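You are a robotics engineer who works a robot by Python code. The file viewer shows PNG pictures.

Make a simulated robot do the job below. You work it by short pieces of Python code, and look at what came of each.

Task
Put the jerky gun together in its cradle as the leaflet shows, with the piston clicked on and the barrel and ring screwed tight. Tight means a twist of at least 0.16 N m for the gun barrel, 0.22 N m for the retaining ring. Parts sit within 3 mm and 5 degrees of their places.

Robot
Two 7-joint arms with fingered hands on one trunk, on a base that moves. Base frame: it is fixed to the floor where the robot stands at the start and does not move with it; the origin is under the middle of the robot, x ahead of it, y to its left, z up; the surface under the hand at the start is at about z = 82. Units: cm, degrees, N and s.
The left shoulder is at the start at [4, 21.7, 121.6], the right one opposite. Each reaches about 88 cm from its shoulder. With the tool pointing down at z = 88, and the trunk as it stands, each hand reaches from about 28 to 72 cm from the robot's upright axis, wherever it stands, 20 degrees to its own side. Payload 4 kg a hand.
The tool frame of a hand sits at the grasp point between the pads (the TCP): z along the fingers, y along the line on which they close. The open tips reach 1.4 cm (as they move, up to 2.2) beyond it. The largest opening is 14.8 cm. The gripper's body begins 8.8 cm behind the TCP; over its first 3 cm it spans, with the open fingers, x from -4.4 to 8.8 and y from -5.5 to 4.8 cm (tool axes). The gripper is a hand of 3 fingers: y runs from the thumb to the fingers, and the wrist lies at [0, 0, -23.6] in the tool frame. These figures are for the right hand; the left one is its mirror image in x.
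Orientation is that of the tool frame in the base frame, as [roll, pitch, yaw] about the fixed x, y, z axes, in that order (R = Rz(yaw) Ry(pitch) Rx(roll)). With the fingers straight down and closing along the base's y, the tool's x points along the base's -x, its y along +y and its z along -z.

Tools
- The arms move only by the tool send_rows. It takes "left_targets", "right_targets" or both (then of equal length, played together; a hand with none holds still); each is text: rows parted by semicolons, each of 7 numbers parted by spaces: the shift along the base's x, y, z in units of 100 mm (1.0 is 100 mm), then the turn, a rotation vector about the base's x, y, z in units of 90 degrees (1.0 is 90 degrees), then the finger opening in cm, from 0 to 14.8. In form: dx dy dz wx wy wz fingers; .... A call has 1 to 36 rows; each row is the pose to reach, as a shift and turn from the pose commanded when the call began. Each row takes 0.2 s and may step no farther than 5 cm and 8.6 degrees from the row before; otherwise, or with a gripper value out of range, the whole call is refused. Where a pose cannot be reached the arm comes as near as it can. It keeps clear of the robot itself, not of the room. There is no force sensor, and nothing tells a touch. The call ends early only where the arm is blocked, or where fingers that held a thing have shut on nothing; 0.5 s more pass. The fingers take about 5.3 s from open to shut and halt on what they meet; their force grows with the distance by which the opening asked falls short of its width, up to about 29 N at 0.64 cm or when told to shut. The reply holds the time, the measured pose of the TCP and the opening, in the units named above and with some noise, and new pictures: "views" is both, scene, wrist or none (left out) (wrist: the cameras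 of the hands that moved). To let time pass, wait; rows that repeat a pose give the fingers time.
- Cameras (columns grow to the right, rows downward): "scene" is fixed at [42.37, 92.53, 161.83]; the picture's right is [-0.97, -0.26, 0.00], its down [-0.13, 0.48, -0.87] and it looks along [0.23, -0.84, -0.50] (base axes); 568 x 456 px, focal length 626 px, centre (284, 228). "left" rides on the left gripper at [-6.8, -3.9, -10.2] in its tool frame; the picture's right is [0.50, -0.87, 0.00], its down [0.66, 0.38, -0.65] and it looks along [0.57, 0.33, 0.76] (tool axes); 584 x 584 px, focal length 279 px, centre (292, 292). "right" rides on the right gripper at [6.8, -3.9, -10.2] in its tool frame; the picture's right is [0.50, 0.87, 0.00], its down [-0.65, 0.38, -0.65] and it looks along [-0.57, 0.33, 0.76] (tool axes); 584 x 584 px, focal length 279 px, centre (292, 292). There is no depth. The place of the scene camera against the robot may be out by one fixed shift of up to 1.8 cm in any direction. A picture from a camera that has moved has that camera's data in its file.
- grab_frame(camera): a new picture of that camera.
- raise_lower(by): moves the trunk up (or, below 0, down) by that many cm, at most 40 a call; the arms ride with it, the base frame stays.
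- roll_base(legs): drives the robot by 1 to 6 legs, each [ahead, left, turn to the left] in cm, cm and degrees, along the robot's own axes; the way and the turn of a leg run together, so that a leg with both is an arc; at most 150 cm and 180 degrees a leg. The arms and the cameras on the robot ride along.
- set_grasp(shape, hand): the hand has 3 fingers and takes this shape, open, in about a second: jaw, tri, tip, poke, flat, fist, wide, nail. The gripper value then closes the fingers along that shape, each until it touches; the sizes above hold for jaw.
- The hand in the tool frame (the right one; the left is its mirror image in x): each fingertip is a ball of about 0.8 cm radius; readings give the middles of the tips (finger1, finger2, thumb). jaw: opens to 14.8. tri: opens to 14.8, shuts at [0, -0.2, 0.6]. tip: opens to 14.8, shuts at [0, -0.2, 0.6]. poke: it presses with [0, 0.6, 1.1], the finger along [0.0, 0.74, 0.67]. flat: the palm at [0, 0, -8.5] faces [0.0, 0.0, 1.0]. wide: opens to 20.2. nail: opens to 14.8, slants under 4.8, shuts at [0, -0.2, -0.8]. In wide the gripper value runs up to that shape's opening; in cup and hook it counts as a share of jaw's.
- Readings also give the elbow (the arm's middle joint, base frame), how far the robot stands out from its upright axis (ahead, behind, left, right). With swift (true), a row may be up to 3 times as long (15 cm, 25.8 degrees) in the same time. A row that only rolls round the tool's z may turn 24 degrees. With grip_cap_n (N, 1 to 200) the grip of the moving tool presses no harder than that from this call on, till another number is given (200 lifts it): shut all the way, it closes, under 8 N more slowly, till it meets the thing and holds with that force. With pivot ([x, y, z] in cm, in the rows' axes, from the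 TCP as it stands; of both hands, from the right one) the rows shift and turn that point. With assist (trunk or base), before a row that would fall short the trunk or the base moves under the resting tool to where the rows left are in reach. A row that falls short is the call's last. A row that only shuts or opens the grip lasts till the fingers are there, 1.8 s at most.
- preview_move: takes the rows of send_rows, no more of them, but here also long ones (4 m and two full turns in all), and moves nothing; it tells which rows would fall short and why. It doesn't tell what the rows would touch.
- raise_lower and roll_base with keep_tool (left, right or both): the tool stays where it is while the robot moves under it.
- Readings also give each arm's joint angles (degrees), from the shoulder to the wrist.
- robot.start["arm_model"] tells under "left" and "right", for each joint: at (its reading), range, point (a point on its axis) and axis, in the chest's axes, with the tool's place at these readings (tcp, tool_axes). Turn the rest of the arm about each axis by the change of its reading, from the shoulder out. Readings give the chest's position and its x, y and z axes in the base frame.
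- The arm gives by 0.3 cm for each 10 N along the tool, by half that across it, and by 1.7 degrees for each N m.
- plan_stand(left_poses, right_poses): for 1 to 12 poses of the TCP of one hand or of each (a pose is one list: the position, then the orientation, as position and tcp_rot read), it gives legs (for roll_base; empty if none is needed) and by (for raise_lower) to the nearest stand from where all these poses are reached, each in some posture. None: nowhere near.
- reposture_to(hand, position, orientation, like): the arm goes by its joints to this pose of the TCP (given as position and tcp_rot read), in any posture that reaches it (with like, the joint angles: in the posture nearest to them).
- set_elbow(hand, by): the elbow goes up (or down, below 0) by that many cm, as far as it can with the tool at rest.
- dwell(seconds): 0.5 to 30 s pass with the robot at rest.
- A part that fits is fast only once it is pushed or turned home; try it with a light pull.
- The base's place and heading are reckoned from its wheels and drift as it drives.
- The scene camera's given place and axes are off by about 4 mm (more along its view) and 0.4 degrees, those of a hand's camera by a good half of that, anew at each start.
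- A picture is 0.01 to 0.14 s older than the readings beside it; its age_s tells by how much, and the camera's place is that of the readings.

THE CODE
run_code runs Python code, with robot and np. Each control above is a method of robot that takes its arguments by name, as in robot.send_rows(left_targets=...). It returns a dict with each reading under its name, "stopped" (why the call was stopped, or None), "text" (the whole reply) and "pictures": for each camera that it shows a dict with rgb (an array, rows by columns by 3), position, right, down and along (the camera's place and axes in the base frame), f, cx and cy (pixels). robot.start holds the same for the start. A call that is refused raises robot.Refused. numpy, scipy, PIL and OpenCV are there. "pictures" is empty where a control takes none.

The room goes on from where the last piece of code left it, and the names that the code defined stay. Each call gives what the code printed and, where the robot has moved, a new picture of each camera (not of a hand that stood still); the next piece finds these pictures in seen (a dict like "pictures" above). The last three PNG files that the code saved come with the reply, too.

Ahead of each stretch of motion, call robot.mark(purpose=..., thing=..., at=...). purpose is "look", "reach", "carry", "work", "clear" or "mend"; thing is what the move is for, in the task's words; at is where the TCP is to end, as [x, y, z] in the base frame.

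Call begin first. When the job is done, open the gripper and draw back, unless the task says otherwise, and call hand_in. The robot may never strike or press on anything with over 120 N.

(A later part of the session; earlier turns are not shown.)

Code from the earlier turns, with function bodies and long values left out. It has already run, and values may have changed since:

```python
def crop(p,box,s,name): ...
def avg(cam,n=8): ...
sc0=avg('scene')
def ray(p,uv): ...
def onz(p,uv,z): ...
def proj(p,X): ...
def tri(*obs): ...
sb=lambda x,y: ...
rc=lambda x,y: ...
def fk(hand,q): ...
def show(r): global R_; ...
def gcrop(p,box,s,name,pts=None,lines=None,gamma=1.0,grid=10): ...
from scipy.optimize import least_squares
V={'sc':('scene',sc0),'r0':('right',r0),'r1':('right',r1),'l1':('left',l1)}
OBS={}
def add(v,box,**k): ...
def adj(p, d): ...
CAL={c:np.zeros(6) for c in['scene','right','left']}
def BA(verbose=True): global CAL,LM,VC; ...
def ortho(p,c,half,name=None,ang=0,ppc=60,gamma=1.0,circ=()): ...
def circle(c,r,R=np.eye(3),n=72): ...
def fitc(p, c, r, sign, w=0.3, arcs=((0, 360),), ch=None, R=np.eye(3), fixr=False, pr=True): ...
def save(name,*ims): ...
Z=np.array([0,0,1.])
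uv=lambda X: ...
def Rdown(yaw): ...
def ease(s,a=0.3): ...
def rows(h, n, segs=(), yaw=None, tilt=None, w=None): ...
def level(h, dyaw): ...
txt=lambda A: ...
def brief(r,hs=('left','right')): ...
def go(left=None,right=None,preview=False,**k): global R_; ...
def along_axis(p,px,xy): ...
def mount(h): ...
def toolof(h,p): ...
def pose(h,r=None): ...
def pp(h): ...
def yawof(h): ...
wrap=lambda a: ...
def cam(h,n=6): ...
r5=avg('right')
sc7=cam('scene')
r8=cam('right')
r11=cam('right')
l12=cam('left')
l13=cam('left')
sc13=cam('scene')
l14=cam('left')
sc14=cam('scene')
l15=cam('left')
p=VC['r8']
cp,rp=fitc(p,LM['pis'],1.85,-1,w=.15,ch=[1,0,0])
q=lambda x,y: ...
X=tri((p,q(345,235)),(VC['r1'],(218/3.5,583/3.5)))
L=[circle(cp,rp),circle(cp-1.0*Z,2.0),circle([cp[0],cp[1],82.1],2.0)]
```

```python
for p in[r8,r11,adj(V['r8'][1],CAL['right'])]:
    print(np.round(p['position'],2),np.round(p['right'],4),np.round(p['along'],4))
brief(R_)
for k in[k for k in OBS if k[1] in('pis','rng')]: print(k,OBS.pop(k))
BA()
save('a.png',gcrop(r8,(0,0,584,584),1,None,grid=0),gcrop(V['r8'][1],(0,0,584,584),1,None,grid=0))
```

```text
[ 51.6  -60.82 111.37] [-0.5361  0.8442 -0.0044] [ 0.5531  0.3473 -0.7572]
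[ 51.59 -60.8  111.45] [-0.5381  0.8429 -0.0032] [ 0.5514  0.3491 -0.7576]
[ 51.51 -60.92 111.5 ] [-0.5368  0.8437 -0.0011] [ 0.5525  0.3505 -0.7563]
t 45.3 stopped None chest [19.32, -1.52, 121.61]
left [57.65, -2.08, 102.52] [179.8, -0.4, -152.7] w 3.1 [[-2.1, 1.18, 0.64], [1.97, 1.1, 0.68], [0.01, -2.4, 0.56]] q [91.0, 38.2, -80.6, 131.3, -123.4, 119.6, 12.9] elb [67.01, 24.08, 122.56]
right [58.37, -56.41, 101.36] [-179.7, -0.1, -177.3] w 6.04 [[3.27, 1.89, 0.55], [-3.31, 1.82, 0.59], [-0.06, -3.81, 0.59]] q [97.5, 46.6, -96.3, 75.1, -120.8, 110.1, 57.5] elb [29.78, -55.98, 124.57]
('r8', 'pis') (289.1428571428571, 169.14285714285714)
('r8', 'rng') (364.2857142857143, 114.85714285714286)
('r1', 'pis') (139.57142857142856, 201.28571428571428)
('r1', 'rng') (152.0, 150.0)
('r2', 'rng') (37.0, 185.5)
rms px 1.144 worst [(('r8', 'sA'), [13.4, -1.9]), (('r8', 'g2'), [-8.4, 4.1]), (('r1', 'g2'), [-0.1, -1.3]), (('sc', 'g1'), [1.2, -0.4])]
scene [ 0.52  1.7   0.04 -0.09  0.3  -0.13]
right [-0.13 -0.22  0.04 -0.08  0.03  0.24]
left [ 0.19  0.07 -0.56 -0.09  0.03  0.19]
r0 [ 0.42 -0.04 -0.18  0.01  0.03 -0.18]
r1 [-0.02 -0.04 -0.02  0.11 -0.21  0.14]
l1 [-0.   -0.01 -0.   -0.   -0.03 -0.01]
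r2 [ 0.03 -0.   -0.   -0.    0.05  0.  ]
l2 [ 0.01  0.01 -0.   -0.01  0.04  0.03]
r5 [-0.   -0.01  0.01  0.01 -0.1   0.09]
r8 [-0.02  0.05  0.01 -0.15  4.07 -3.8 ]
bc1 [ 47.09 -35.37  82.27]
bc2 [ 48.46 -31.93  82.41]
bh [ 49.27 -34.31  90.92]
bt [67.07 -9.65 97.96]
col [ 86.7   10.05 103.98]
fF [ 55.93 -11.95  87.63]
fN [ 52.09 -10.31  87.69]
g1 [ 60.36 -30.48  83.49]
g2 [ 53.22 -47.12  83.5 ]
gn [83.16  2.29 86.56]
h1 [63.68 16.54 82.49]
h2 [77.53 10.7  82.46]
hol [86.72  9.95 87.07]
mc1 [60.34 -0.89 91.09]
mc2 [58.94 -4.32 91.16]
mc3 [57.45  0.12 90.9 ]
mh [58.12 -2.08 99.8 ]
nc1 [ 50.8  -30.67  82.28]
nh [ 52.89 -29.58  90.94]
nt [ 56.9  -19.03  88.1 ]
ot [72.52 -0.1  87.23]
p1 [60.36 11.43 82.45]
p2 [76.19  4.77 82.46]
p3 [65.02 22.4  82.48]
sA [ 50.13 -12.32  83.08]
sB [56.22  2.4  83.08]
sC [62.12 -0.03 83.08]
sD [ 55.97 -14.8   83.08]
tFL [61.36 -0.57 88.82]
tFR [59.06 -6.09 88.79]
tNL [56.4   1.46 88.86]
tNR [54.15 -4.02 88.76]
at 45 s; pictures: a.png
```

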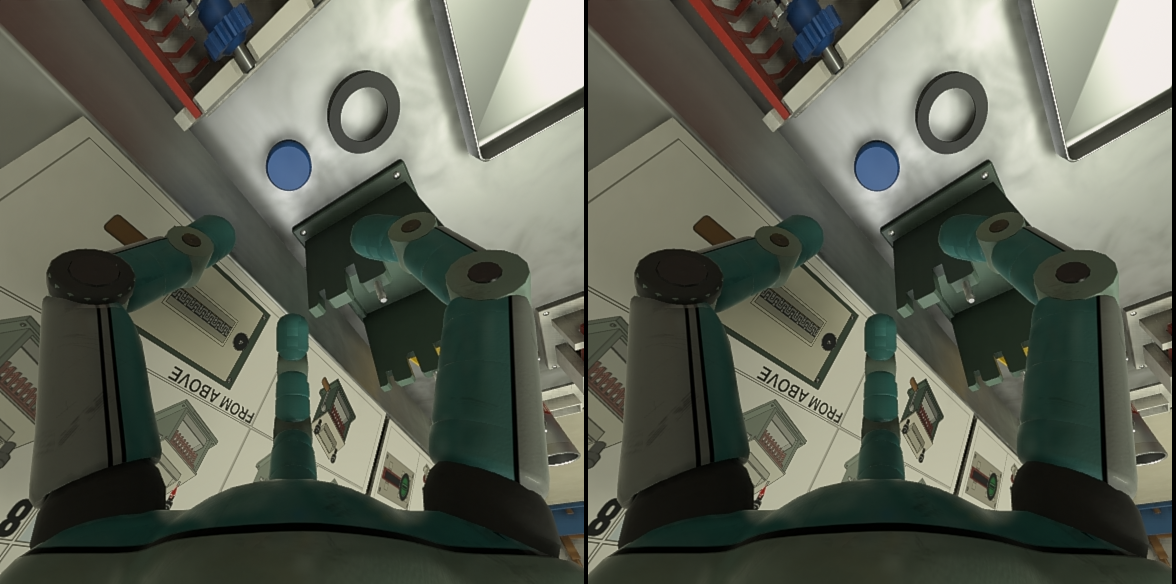

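```python
OBS[('r8','sD')]=OBS.pop(('r8','sA'));OBS[('r8','sC')]=OBS.pop(('r8','sB'))
add('r8',(150,0,3.5),pis=(487,592),rng=(750,402))
add('r1',(60,100,7),pis=(557,709),rng=(644,350)); add('r2',(0,120,6),rng=(222,393))
def BA(verbose=False):
    global CAL,LM,VC
    names=sorted({n for v,n in OBS if sum(1 for a,b in OBS if b==n)>1})
    vs=[v for v in V if V[v][0]!='scene']
    X0=[tri(*[(V[v][1],uv) for (v,m),uv in OBS.items() if m==n])[0] for n in names]
    def unpack(x):
        cal={c:x[6*i:6*i+6] for i,c in enumerate(['scene','right','left'])}
        dv={v:x[18+6*i:24+6*i] for i,v in enumerate(vs)}
        L=dict(zip(names,x[18+6*len(vs):].reshape(-1,3)))
        cams={v:adj(V[v][1],cal[V[v][0]]+dv.get(v,0)) for v in V}
        return cal,dv,L,cams
    keys=[k for k in OBS if k[1] in names]
    def res(x):
        cal,dv,L,cams=unpack(x);r=[]
        for k in keys: r.append((proj(cams[k[0]],L[k[1]])-OBS[k])/0.35)
        r.append(cal['scene']/[1.2,1.2,1.4,.4,.4,.4])
        for c in['right','left']: r.append(cal[c]/[.2,.2,.35,.25,.25,.25])
        for v in vs: r.append(dv[v]/([.4,.4,.4,.4,.4,.4] if v=='r0' else [.08,.08,.08,.12,.12,.12]))
        z=[L[n][2] for n in['sA','sB','sC','sD','g1','g2']];r.append((np.array(z)-np.mean(z))/0.03)
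        z=[L[n][2] for n in['h1','h2','p1','p2','p3']];r.append((np.array(z)-np.mean(z))/0.03)
        return np.concatenate(r)
    s=least_squares(res,np.concatenate([np.zeros(18+6*len(vs)),np.ravel(X0)]))
    CAL,dv,LM,VC=unpack(s.x)
    e=s.fun[:2*len(keys)].reshape(-1,2)*0.35
    print('rms px',np.sqrt((e**2).mean()).round(3),'worst',[(keys[i],e[i].round(1).tolist()) for i in np.argsort(-np.linalg.norm(e,axis=1))[:4]])
    for c in CAL: print(c,CAL[c].round(2))
    if verbose:
        for v in dv: print(v,dv[v].round(2))
BA(True)
print(LM['pis'],uv(LM['pis']),LM['rng'],uv(LM['rng']),LM['sA'])
p=VC['r8']
cp,rp=fitc(p,LM['pis'],1.95,-1,w=.15,ch=[1,0,0])
fitc(p,LM['rng'],1.9,-1,w=.2);fitc(p,LM['rng'],2.9,1,w=.2,arcs=((0,200),))
print('ledge foot',uv(onz(p,q(150,465),82.05)),uv(onz(p,q(520,910),82.05)),'ledge top',uv(onz(p,q(0,620),93.0)),uv(onz(p,q(480,1095),93.0)))
print('frame wall',uv(onz(p,q(893,637),82.85)),uv(onz(p,q(546,845),82.85)),'rack',uv(onz(p,q(205,412),82.3)))
X=tri((p,q(350,245)),(VC['r1'],(222/3.5,583/3.5)));print('rack axle',X,uv(X[0]))
L=[circle(cp,rp),circle(cp-0.3*Z,2.15),circle([cp[0],cp[1],82.1],2.15)]
save('a.png',gcrop(VC['r2'],(0,215,85,280),8,None,lines=L,gamma=.5),gcrop(VC['r1'],(118,175,168,222),12,None,lines=L,gamma=.5))
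```

```text
rms px 0.191 worst [(('sc', 'p1'), [0.3, -0.8]), (('sc', 'hol'), [-0.3, -0.6]), (('l2', 'mc1'), [-0.6, 0.1]), (('r0', 'bt'), [0.3, 0.5])]
scene [ 1.32  1.    0.46 -0.43 -0.11 -0.26]
right [-0.07 -0.2   0.03 -0.19 -0.04  0.17]
left [ 0.11  0.11 -0.43 -0.08  0.14  0.  ]
r0 [ 0.29 -0.02  0.06  0.03  0.24 -0.4 ]
r1 [-0.02  0.04  0.02 -0.04 -0.08 -0.07]
l1 [-0.   -0.03 -0.03  0.   -0.   -0.  ]
r2 [ 0.06  0.01 -0.03 -0.04  0.04  0.11]
l2 [ 0.02  0.05  0.   -0.02  0.04  0.  ]
r5 [-0.04 -0.06  0.04  0.06 -0.04 -0.  ]
r8 [-0.03 -0.03 -0.03 -0.02  0.05  0.04]
[ 58.89194414 -56.50593068  83.84507393] [ 76.03 -29.67  83.85] [ 51.7642906  -53.47987338  83.84008588] [ 68.29 -29.6   83.84] [ 50.17966658 -12.29528144  83.1785805 ]
  circle [ 58.947 -56.512  83.845] r 1.962 med err 0.007 n 180
  circle [ 51.863 -53.476  83.84 ] r 1.925 med err 0.012 n 142
  circle [ 51.861 -53.417  83.84 ] r 2.953 med err 0.004 n 100
ledge foot [ 81.87 -37.02  82.05] [ 81.76 -19.53  82.05] ledge top [ 82.01 -36.66  93.  ] [ 81.95 -21.5   93.  ]
frame wall [ 67.31 -21.69  82.85] [ 79.29 -21.66  82.85] rack [ 79.7  -37.04  82.3 ]
rack axle (array([ 53.92, -62.73,  87.37]), [0.03, 0.03]) [ 73.82 -37.32  87.37]
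at 45 s; pictures: a.png
```

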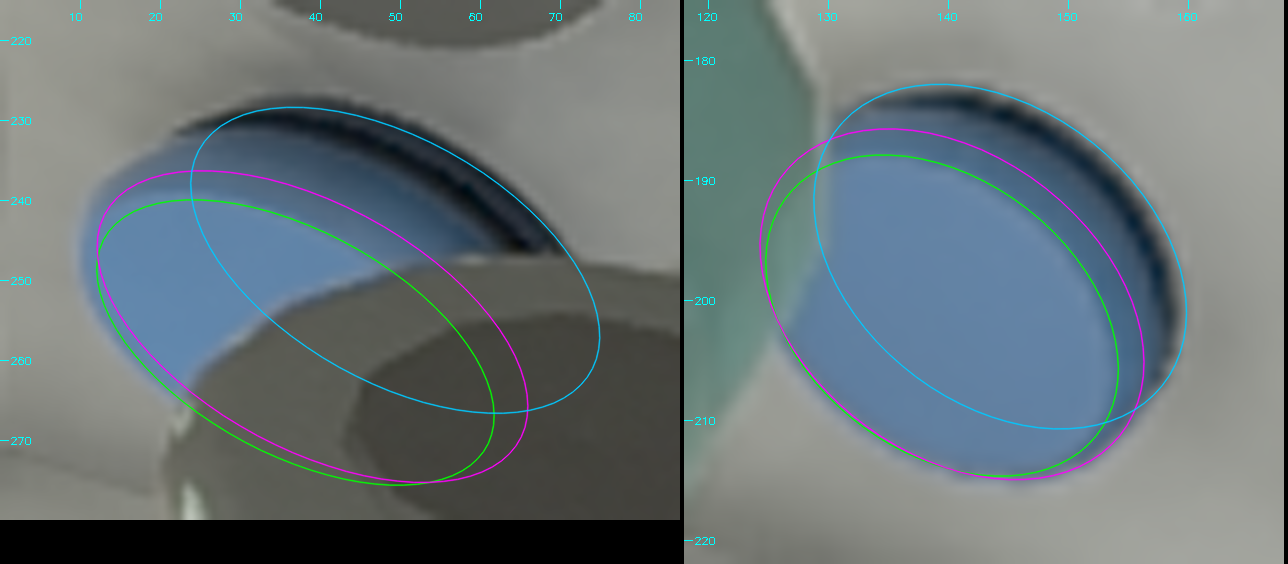

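```python
def onfinger(p,px,hp,az,side):
    t,R=hp;e=R.apply([np.cos(np.radians(az)),np.sin(np.radians(az)),0]);zz=R.apply([0,0,1]);n=np.cross(zz,e)
    o,d=ray(p,px);n=n*np.sign((o-t)@n)
    X=o+d*((t+n*side-o)@n)/(d@n);return np.round([(X-t)@e,(X-t)@zz],2)
hp=toolof('right',r5);scq=adj(sc0,CAL['scene'])
s5=lambda x,y:(300+x/13,235+y/13);l5c=lambda x,y:(335+x/8,300+y/8)
for nm,a,b in[('thumb distal',(201,245),l5c(224,668)),('f1 distal',(403,227.5),l5c(658,588))]:
    X=tri((VC['r5'],a),(VC['l2'],b));print(nm,hp[1].inv().apply(X[0]-hp[0]).round(2),X[1])
for s in[.8,.95]:
    print(s,'f2 knuckle',onfinger(scq,s5(812,80),hp,150,s),'f2 distal',onfinger(scq,s5(720,270),hp,150,s),'f2 tip',onfinger(scq,s5(607,325),hp,150,0),'outer',onfinger(scq,s5(872,72),hp,150,s),
      'f1',onfinger(VC['r5'],(475,273),hp,30,s),onfinger(VC['r5'],(403,227.5),hp,30,s),'th',onfinger(VC['r5'],(95,270),hp,270,s),onfinger(VC['r5'],(201,245),hp,270,s))
gcrop(sc7,(275,195,385,310),9,'a.png',gamma=.7,lines=[circle([57.6,-2.2,93.57+8.9],4.8),circle([57.6,-2.2,93.57+10.5],4.8)])
```

```text
thumb distal [ 0.78 -4.28 -1.48] [0.01, 0.01]
f1 distal [ 4.68  1.68 -1.  ] [0.02, 0.02]
0.8 f2 knuckle [ 5.58 -4.06] f2 distal [ 4.52 -0.89] f2 tip [3.   0.68] outer [ 6.37 -4.26] f1 [ 5.8  -4.17] [ 4.92 -0.88] th [ 6.29 -4.31] [ 4.28 -1.49]
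0.95 f2 knuckle [ 5.58 -4.15] f2 distal [ 4.52 -0.99] f2 tip [3.   0.68] outer [ 6.37 -4.35] f1 [ 5.76 -4.31] [ 4.9 -1.1] th [ 6.23 -4.45] [ 4.27 -1.7 ]
at 45 s; pictures: a.png
```

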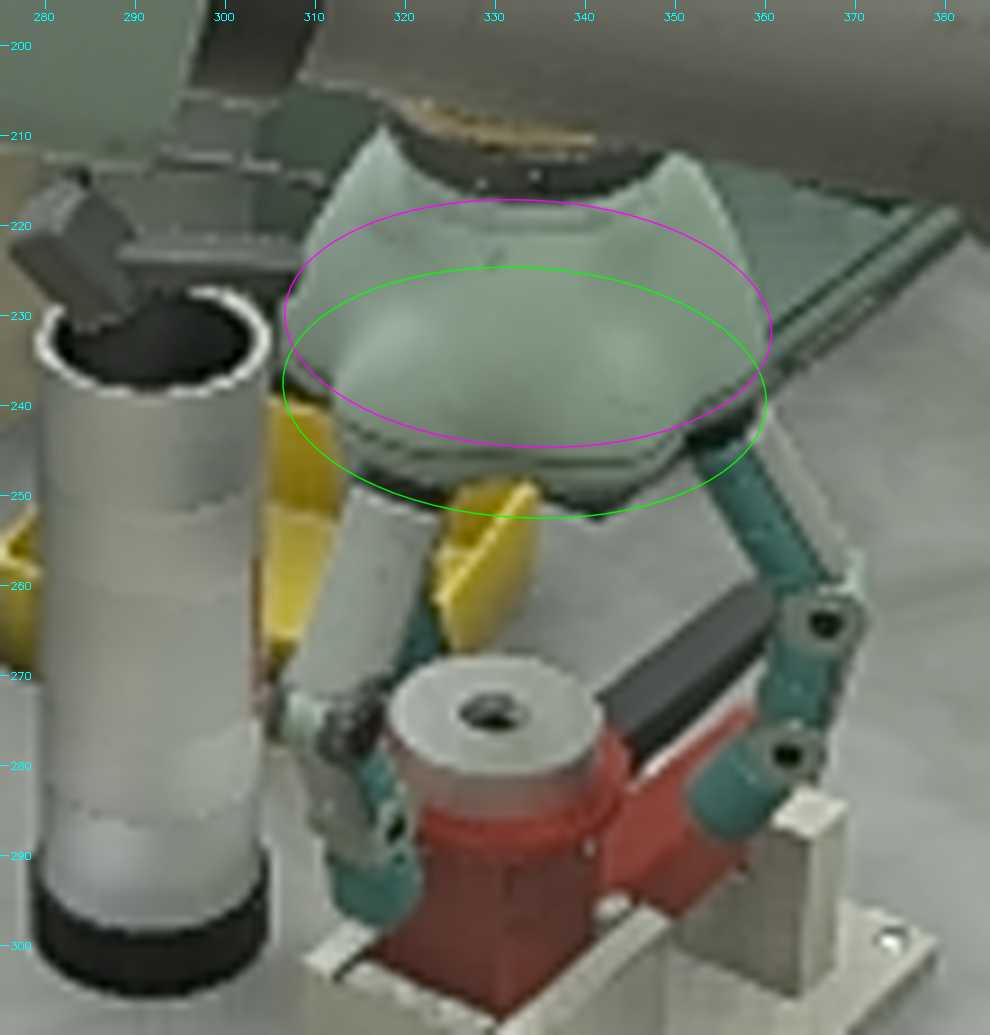

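```python
ringE=circle([51.8,-53.45,83.85],3.0,n=200)
for ps in[45,50,55]:
  for w in[4.3,4.8,5.2]:
    e=np.array([np.cos(np.radians(ps+120-22.5)),np.sin(np.radians(ps+120-22.5)),0])
    a=np.array([58.93,-56.52,83.3])+e*(w/2+.8);seg=a+np.linspace(0,1,20)[:,None]*(1.5*e+1.45*Z)
    print(ps,w,round(np.linalg.norm(seg[:,None]-ringE[None],axis=2).min()-.8,2),end=' | ')
print()
pr,_=pose('right');pl,_=pose('left')
tl=np.array([83.2,2.4,116.0]);dl=wrap(204+30-yawof('left'))
tr=np.array([58.9,-56.5,88.0]);dr=wrap(49-22.5+150-yawof('right'))
n=22
B=rows('left',n,[(0,11,(tl-pl)*Z),(6,n,(tl-pl)*[1,1,0])],yaw=(6,n,dl),tilt=level('left',dl),w=(6,16,6.0))
A=rows('right',n,[(6,12,(tr-pr)*[1,1,0]),(6,n,(tr-pr)*Z)],yaw=(6,12,dr),tilt=level('right',dr),w=(6,10,4.9))
go(left=B,right=A,preview=True)
robot.mark(purpose="reach",thing="piston",at=[58.9,-56.5,83.9])
go(left=B,right=A);pp('left');pp('right')
l16=avg('left');r16=avg('right');sc16=cam('scene')
p=adj(r16,CAL['right'])
fitc(p,cp,1.96,-1,w=.3,ch=[1,0,0])
save('a.png',gcrop(adj(l16,CAL['left']),(200,240,330,420),5,None,pts=[LM[n] for n in LM]),gcrop(sc16,(305,205,355,300),9,None))
```

```text
45 4.3 0.26 | 45 4.8 0.1 | 45 5.2 -0.03 | 50 4.3 0.15 | 50 4.8 -0.02 | 50 5.2 -0.16 | 55 4.3 0.08 | 55 4.8 -0.09 | 55 5.2 -0.23 | 
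every row is in reach
left fingertips at the last pose, as now bent (base frame): [[83.4, 4.9, 115.6], [81.1, 1.5, 115.6], [85.1, 1.1, 115.6]]
right fingertips at the last pose, as now bent (base frame): [[55.7, -54.4, 87.4], [62.3, -54.8, 87.4], [58.7, -60.3, 87.4]]
t 50.3 stopped None chest [19.38, -1.54, 121.55]
left [83.12, 2.5, 116.01] [179.9, 0.1, -125.9] w 5.9 [[-3.15, 1.91, 0.58], [3.32, 1.87, 0.62], [0.02, -3.79, 0.59]] q [112.6, 35.7, -97.1, 68.4, -121.0, 128.1, -26.0] elb [65.01, 23.28, 133.18]
right [58.81, -56.41, 88.06] [179.8, 0.2, 176.3] w 4.88 [[2.8, 1.59, 0.57], [-2.79, 1.59, 0.56], [-0.03, -3.19, 0.55]] q [81.0, 44.7, -92.3, 70.9, -121.9, 95.1, 69.2] elb [30.65, -55.17, 117.16]
left tool [ 83.27   2.58 116.11] [ 179.84    0.05 -125.88]
right tool [ 58.86 -56.6   88.1 ] [179.79   0.17 176.27]
  circle [ 59.092 -56.622  83.845] r 1.974 med err 0.007 n 150
at 50 s; pictures: scene, right, left, a.png
```

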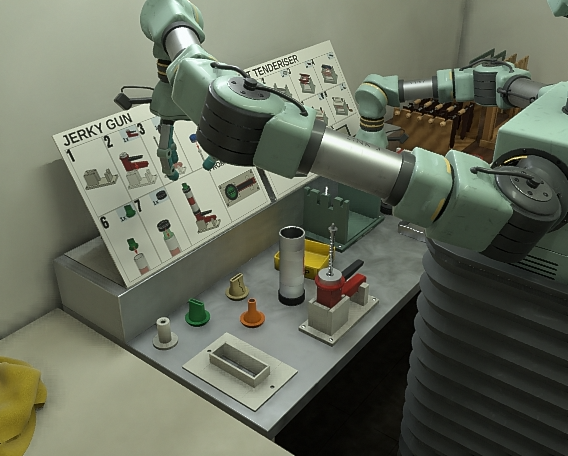

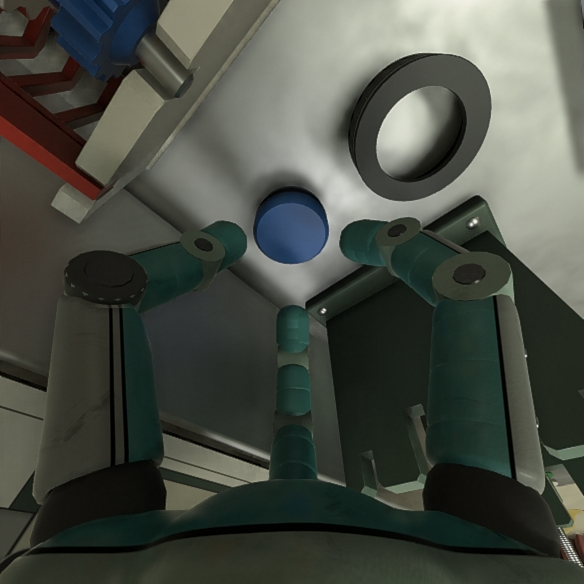

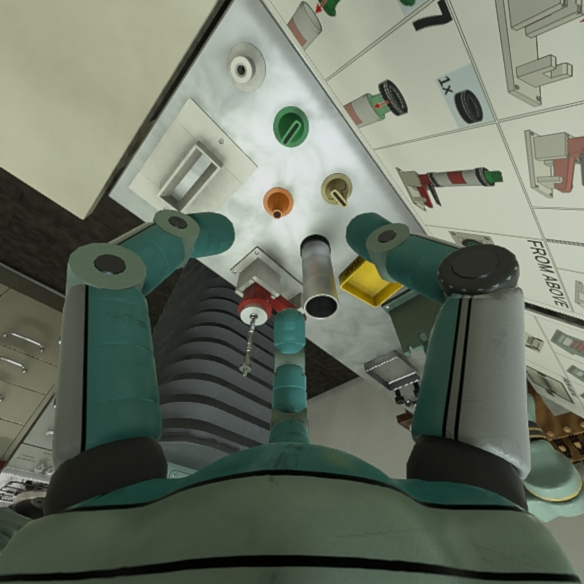

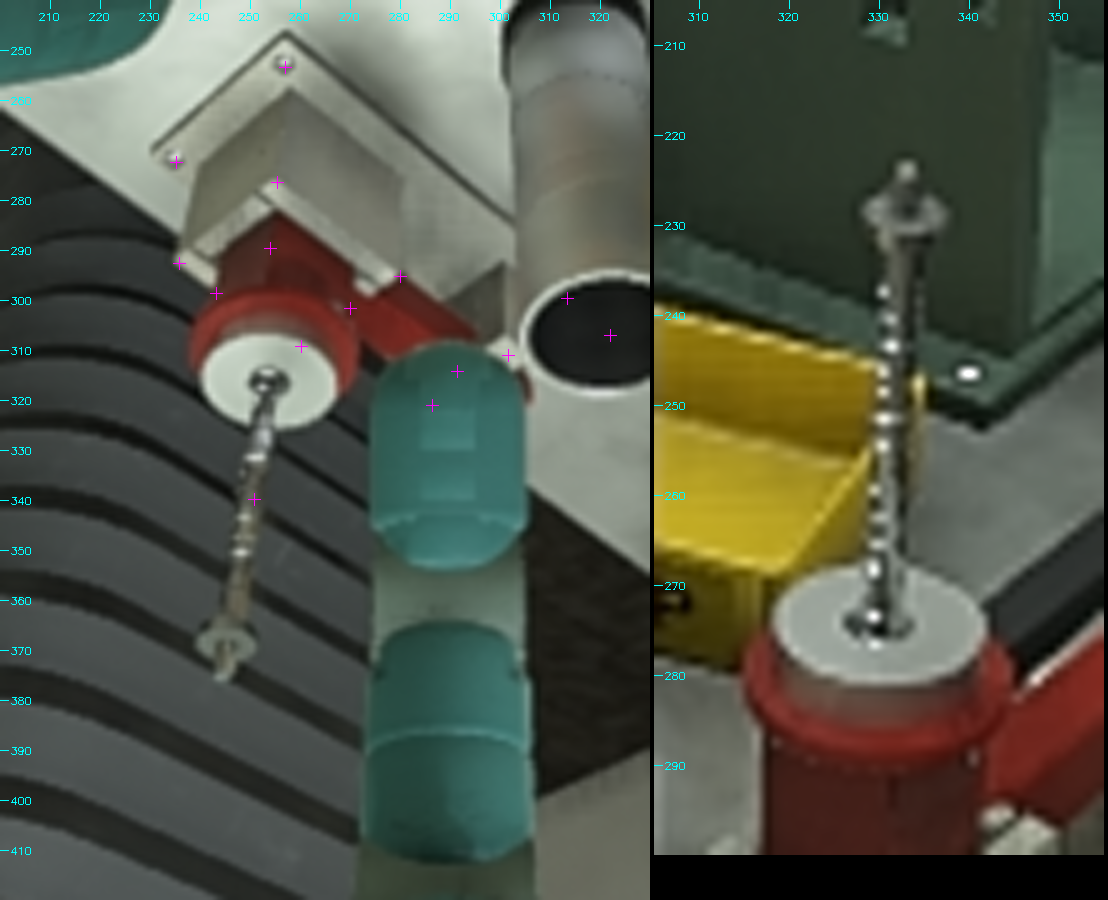

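```python
A=rows('right',8,[(0,3,[0.2,-0.02,0]),(0,8,-4.2*Z)],yaw=(0,4,-1.0))
go(right=A);pp('right')
r17=cam('right')
c17,_=fitc(r17,cp,1.96,-1,w=.3,ch=[1,0,0]);e=c17-pose('right')[0];print(e)
if np.linalg.norm(e[:2])<0.3 and abs(e[2])<0.3 and not R_['stopped']:
    go(right=rows('right',2,w=(0,1,3.2)),grip_cap_n=200);pp('right')
r18=cam('right')
save('a.png',gcrop(r17,(200,170,390,350),3,None,gamma=.6),gcrop(r18,(200,170,390,350),3,None,gamma=.6))
```

```text
t 52.3 stopped None chest [19.39, -1.53, 121.55]
right [58.94, -56.53, 83.81] [180.0, 0.0, 175.3] w 4.88 [[2.8, 1.59, 0.57], [-2.79, 1.59, 0.56], [-0.03, -3.19, 0.55]] q [76.3, 42.5, -91.5, 66.6, -122.0, 90.5, 70.2] elb [31.61, -54.25, 114.29]
right tool [ 58.97 -56.65  83.88] [179.98  -0.04 175.47]
  circle [ 59.076 -56.574  83.845] r 1.998 med err 0.007 n 132
[ 0.10443146  0.07442953 -0.03130092]
t 53.5 stopped None chest [19.39, -1.54, 121.55]
right [59.0, -56.47, 83.82] [180.0, 0.0, 175.3] w 4.03 [[2.45, 1.3, 0.55], [-2.24, 1.26, 0.57], [-0.03, -2.56, 0.47]] q [76.3, 42.6, -91.5, 66.6, -122.0, 90.4, 70.2] elb [31.61, -54.25, 114.29]
right tool [ 59.06 -56.58  83.84] [179.9    0.02 175.49]
at 54 s; pictures: scene, right, a.png
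```

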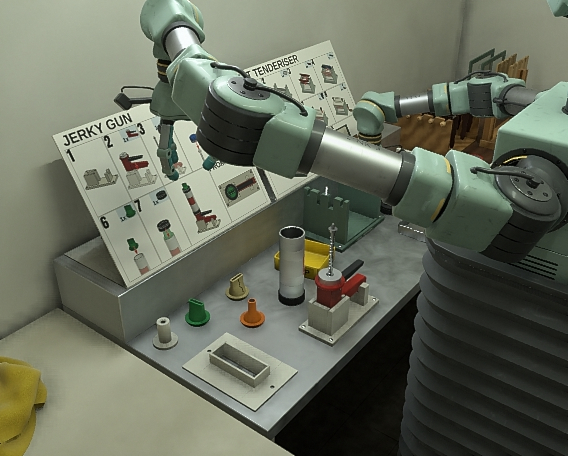

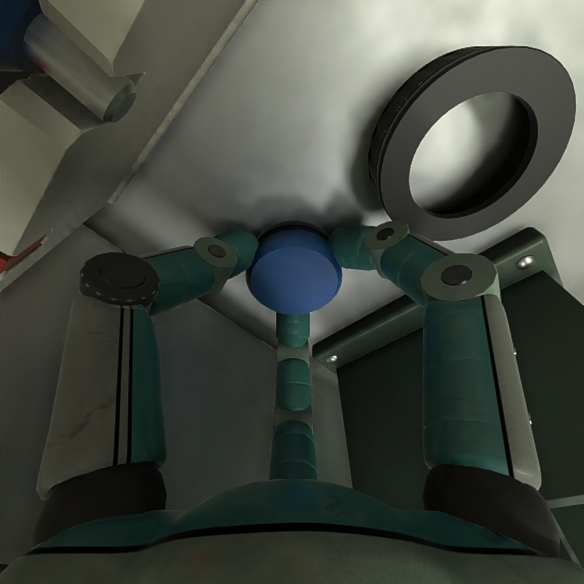

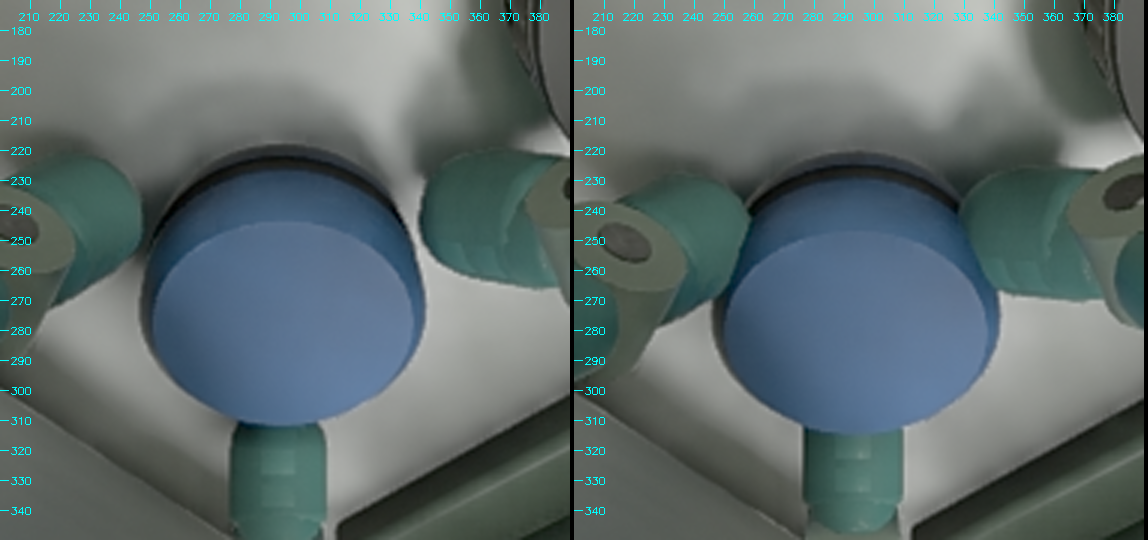

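```python
V['l16']=('left',l16)
add('l16',(200,240,5),sC=(285,64),sB=(174,158),tNL=(174,261),hole=(268,381),pin=(222,677),col2=(226,644))
add('sc',(305-654/9,205,9),hole=(879,623),pin=(907,169),col2=(905,208))
BA(True)
for n in['hole','col2','pin']:print(n,LM[n].round(2))
LO=VC['l16'];SC=VC['sc']
def obs(P,c,n=8):
    q=dict(P);q['rgb']=avg(c,n)['rgb'];return q
pr,_=pose('right');tr=LM['pin']+2.9*Z;dy=wrap(-34-yawof('right'))
n=33
A=rows('right',n,[(0,13,(tr-pr)*Z+1.5*Z),(8,n-1,(tr-pr)*[1,1,0]),(28,n,-1.5*Z)],yaw=(8,n-1,dy),tilt=level('right',dy))
go(right=A,preview=True)
robot.mark(purpose="carry",thing="piston",at=tr.round(1).tolist())
go(right=A);pp('right')
l19=obs(LO,'left');sc19=obs(SC,'scene');r19=cam('right')
save('a.png',gcrop(l19,(205,350,285,430),9,None,gamma=.6),gcrop(sc19,(308,190,358,250),12,None,gamma=.6))
```

```text
rms px 0.19 worst [(('sc', 'p1'), [0.3, -0.8]), (('sc', 'hol'), [-0.3, -0.6]), (('l2', 'mc1'), [-0.6, 0.1]), (('r0', 'bt'), [0.3, 0.5])]
scene [ 1.38  0.99  0.38 -0.44 -0.13 -0.26]
right [-0.09 -0.21  0.03 -0.19 -0.02  0.16]
left [ 0.1   0.11 -0.41 -0.11  0.16 -0.04]
r0 [ 0.3  -0.03  0.05  0.02  0.24 -0.4 ]
r1 [-0.01  0.04  0.02 -0.04 -0.07 -0.07]
l1 [-0.   -0.04 -0.04  0.02 -0.02  0.01]
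r2 [ 0.07  0.01 -0.03 -0.04  0.04  0.11]
l2 [ 0.    0.04 -0.01  0.    0.01  0.01]
r5 [-0.05 -0.06  0.04  0.06 -0.04 -0.01]
r8 [-0.04 -0.02 -0.03 -0.02  0.04  0.04]
l16 [ 0.02  0.02  0.03 -0.05  0.05 -0.03]
hole [57.84 -2.15 94.71]
col2 [ 57.72  -2.07 104.65]
pin [ 57.68  -2.08 105.61]
every row is in reach
right fingertips at the last pose, as now bent (base frame): [[59.0, -4.4, 107.9], [55.2, -1.8, 108.0], [59.2, 0.2, 108.0]]
t 61.2 stopped None chest [19.51, -1.37, 121.46]
right [57.68, -1.9, 108.49] [-179.8, -0.2, -34.3] w 4.07 [[2.29, 1.39, 0.48], [-2.15, 1.33, 0.56], [-0.03, -2.56, 0.47]] q [108.2, -7.8, -89.3, 93.7, -105.8, 105.2, -10.2] elb [48.78, -28.28, 132.68]
right tool [ 57.66  -1.96 108.52] [-179.84   -0.19  -34.32]
at 61 s; pictures: scene, right, a.png
```

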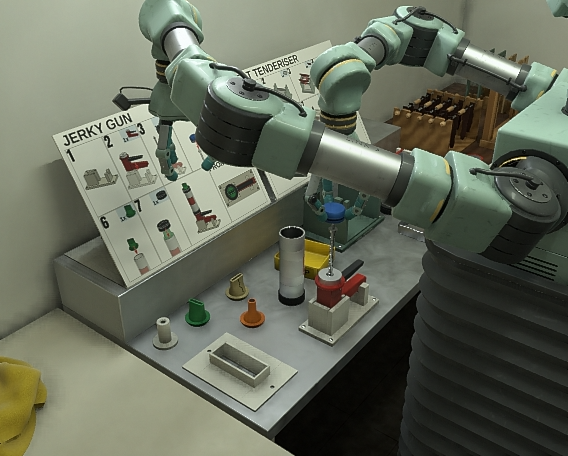

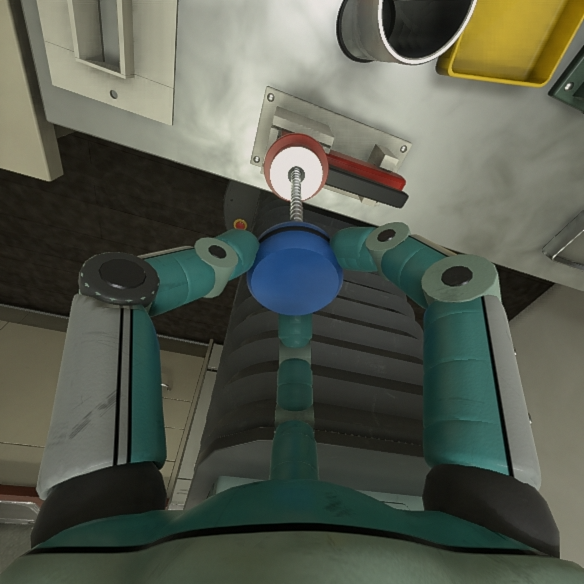

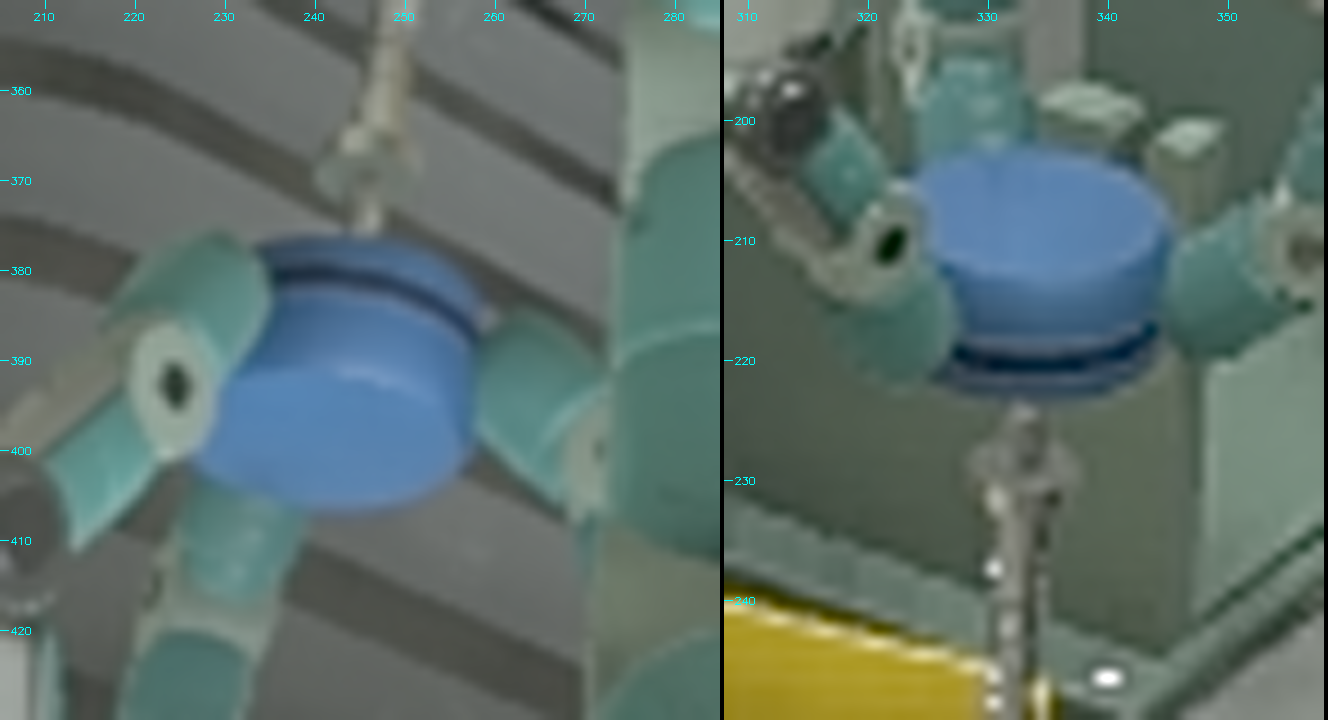

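```python
col=tri((l19,(205+369/9,350+174/9)),(sc19,(308+(1023-724)/12,190+457/12)))
top=tri((l19,(205+335/9,350+438/9)),(sc19,(308+(1037-724)/12,190+208/12)))
print(col,top,top[0]-col[0])
t0=top[0]
L=[circle(t0,2.0),circle(t0-0.2*Z,2.15),circle(t0-1.8*Z,2.1),circle(col[0],.72),np.array([col[0]-10*Z,col[0]+4*Z])]
save('a.png',gcrop(l19,(215,345,275,415),12,None,gamma=.6,lines=L),gcrop(sc19,(313,195,353,245),15,None,gamma=.6,lines=L))
ct,_=fitc(r19,t0,2.0,1,w=.25,ch=[0,1,-1],arcs=((120,240),),fixr=True)
ch_,_=fitc(r19,LM['hole'],2.2,-1,w=.4,ch=[0,.5,.5])
gcrop(r19,(235,130,355,325),5,'b.png',gamma=.6,lines=L)
```

```text
(array([ 57.71,  -2.18, 104.65]), [0.03, 0.03]) (array([ 57.67,  -2.22, 108.85]), [0.07, 0.07]) [-0.04 -0.04  4.2 ]
  circle [ 57.639  -1.998 108.85 ] r 2.0 med err 0.007 n 60
  circle [57.735 -2.232 94.709] r 2.189 med err 0.01 n 180
at 61 s; pictures: a.png, b.png
```

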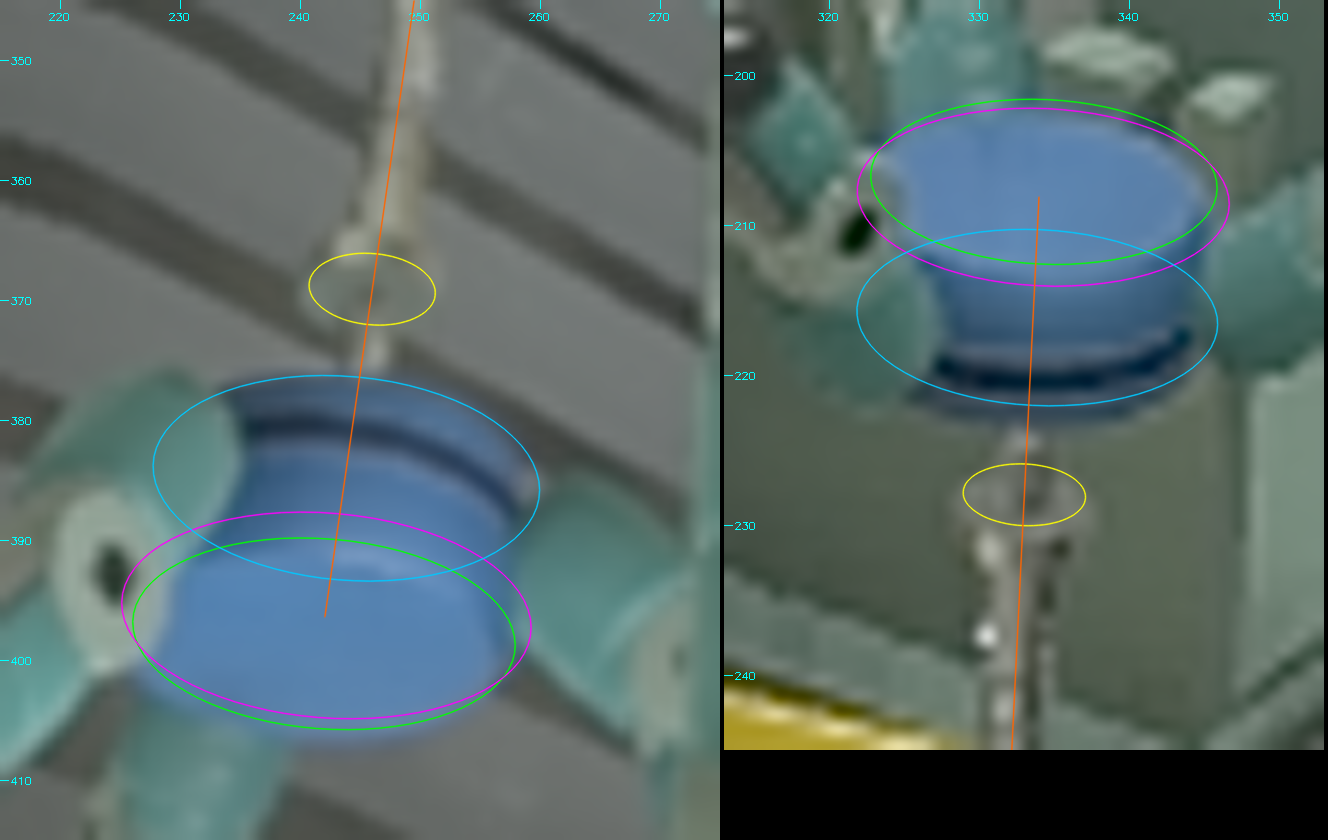

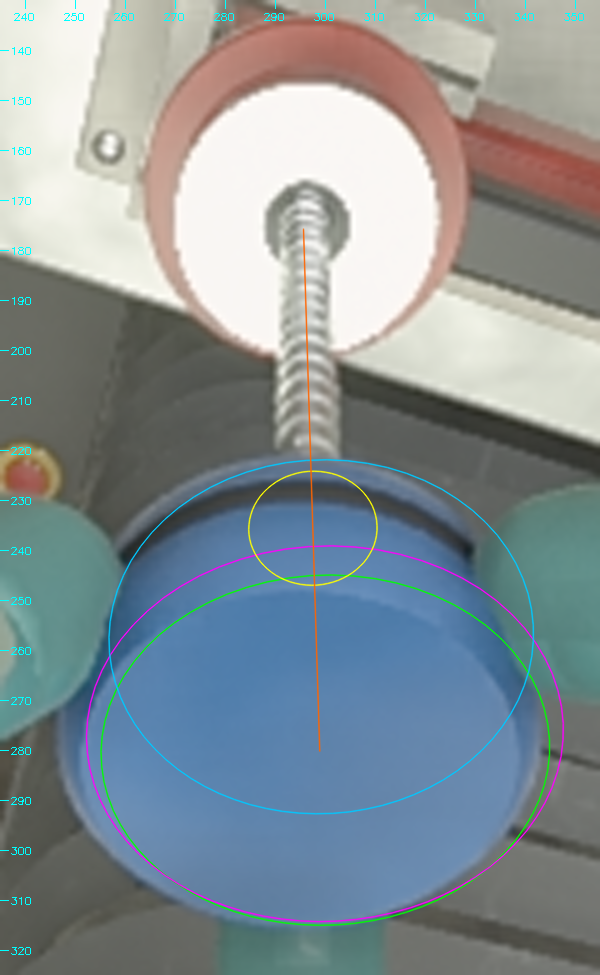

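```python
robot.mark(purpose="work",thing="piston",at=[57.7,-2.1,106.2])
go(right=rows('right',8,[(0,2,[0.0,-0.08,0]),(0,8,-2.3*Z)]));pp('right')
l20=obs(LO,'left');sc20=obs(SC,'scene');r20=cam('right')
def pv(dz): 
    t=t0+[0.04,0.04,dz];return [circle(t,2.0),circle(t-2.0*Z,2.08),circle(col[0],.72)]
save('a.png',gcrop(l20,(220,345,275,405),9,None,gamma=.6,lines=pv(-2.2)),gcrop(sc20,(313,200,353,250),11,None,gamma=.6,lines=pv(-2.2)),gcrop(r20,(235,130,355,325),3,None,gamma=.6))
```

```text
t 63.2 stopped None chest [19.47, -1.37, 121.44]
right [57.69, -2.05, 106.16] [-179.8, -0.2, -34.3] w 4.07 [[2.29, 1.39, 0.48], [-2.15, 1.33, 0.56], [-0.03, -2.56, 0.47]] q [105.2, -7.7, -90.1, 95.1, -108.5, 104.5, -8.8] elb [49.28, -28.85, 130.74]
right tool [ 57.77  -2.16 106.19] [-179.85   -0.2   -34.25]
at 63 s; pictures: scene, right, a.png
```

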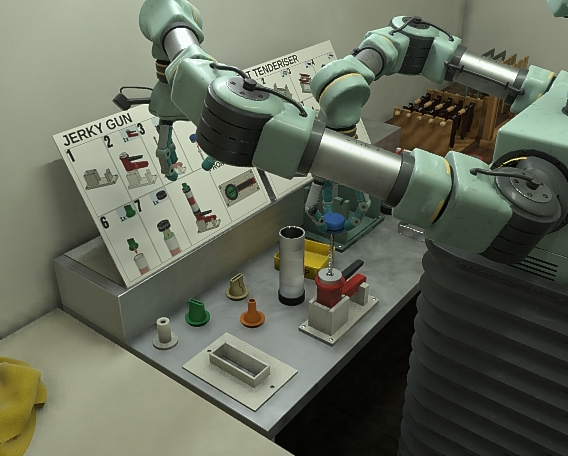

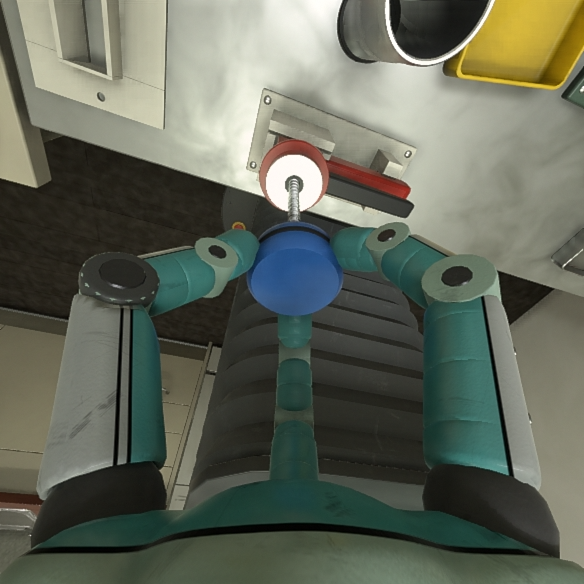

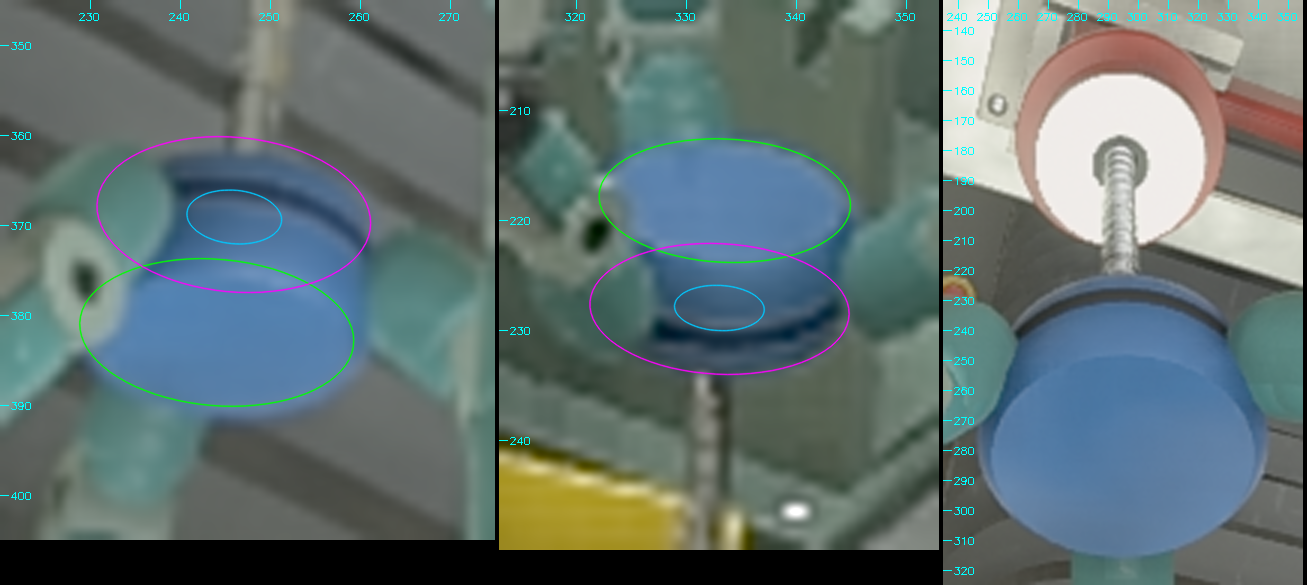

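```python
def bossrel(p):
    # camera height over the boss from the boss's apparent size
    c,r=fitc(p,LM['hole'],2.2,-1,w=.4,ch=[0,.5,.5],arcs=((-150,150),),pr=False)
    v=(c-p['position'])*2.2/r;return v.round(3)
print(bossrel(r19),bossrel(r20))
go(right=rows('right',5,[(0,5,-0.9*Z)]));pp('right')
l21=obs(LO,'left');sc21=obs(SC,'scene');r21=cam('right')
print(bossrel(r21))
save('a.png',gcrop(l21,(220,345,275,405),9,None,gamma=.6,lines=pv(-2.2)),gcrop(sc21,(313,200,353,250),11,None,gamma=.6,lines=pv(-2.2)),gcrop(r21,(235,130,355,325),3,None,gamma=.6))
```

```text
[ -7.871   0.241 -23.985] [ -7.858   0.42  -21.789]
t 64.6 stopped None chest [19.4, -1.28, 121.53]
right [57.84, -2.02, 105.63] [-179.9, 0.2, -34.3] w 4.15 [[2.12, 1.37, 0.43], [-2.07, 1.37, 0.46], [-0.02, -2.52, 0.4]] q [104.6, -7.7, -90.7, 94.8, -108.6, 104.1, -9.1] elb [49.33, -28.97, 130.82]
right tool [ 57.81  -2.3  105.63] [-179.99    0.03  -34.17]
[ -8.014   0.438 -21.153]
at 65 s; pictures: scene, right, a.png
```

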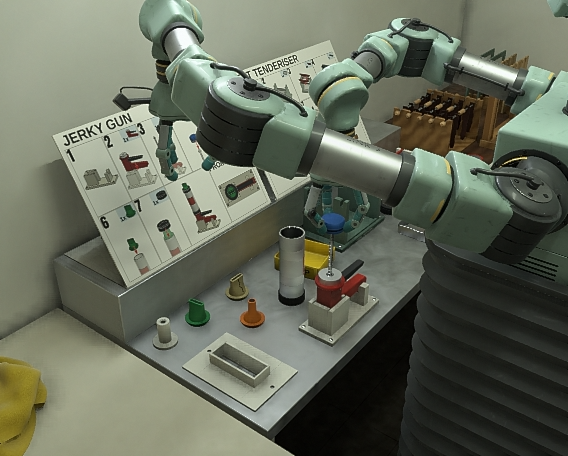

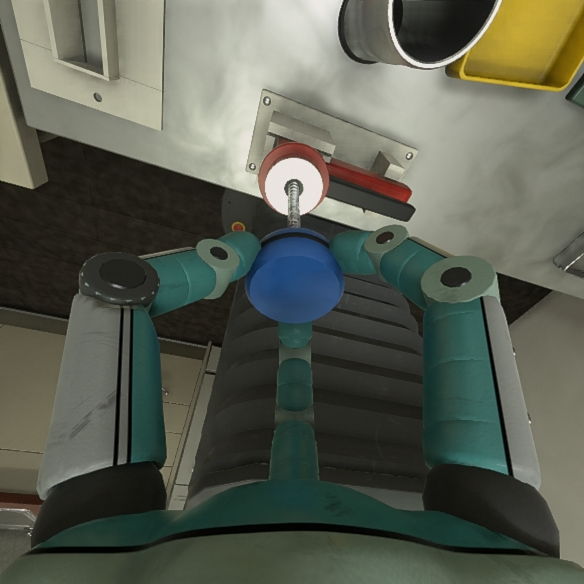

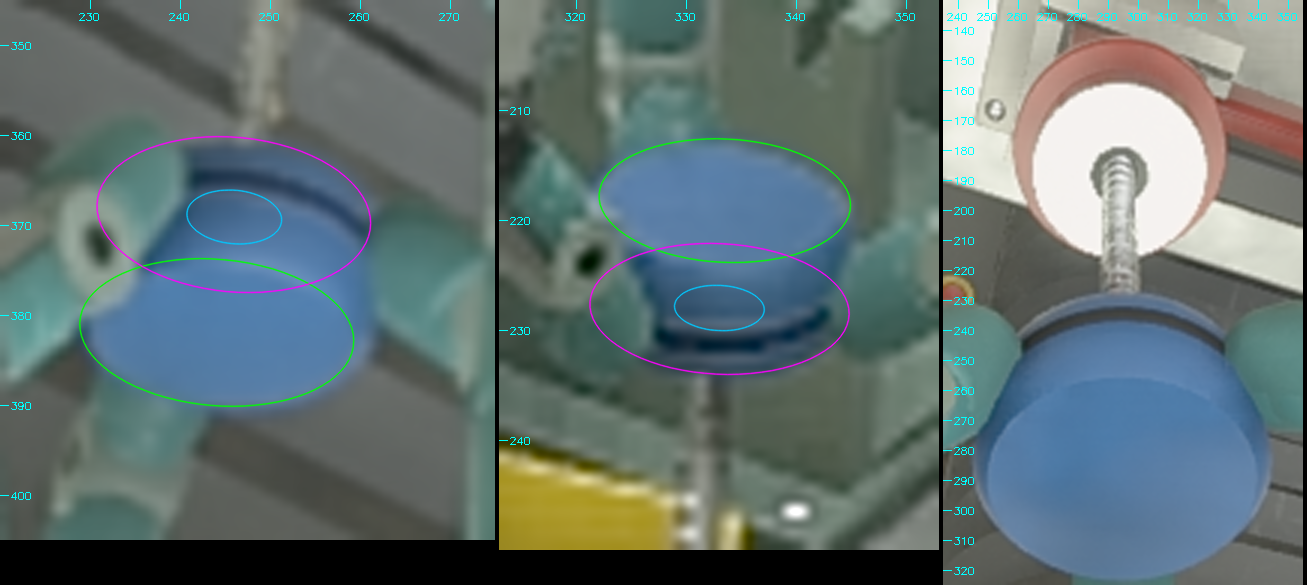

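```python
go(right=rows('right',5,[(0,5,1.9*Z)]));pp('right')
l22=obs(LO,'left');sc22=obs(SC,'scene');r22=cam('right')
print(bossrel(r22))
save('a.png',gcrop(l22,(220,325,275,405),9,None,gamma=.6,lines=pv(-2.2)[2:]),gcrop(sc22,(313,200,353,270),11,None,gamma=.6,lines=pv(-2.2)[2:]),gcrop(r22,(235,130,355,325),3,None,gamma=.6))
```

```text
t 66.1 stopped None chest [19.45, -1.32, 121.52]
right [57.86, -2.0, 107.14] [179.9, 0.2, -34.3] w 4.13 [[2.12, 1.37, 0.43], [-2.11, 1.51, 0.53], [-0.02, -2.52, 0.4]] q [106.3, -7.7, -89.8, 94.0, -107.3, 105.2, -10.2] elb [49.0, -28.55, 131.27]
right tool [ 57.82  -2.19 107.2 ] [179.94   0.16 -34.3 ]
[ -8.094   0.517 -22.6  ]
at 66 s; pictures: scene, right, a.png
```

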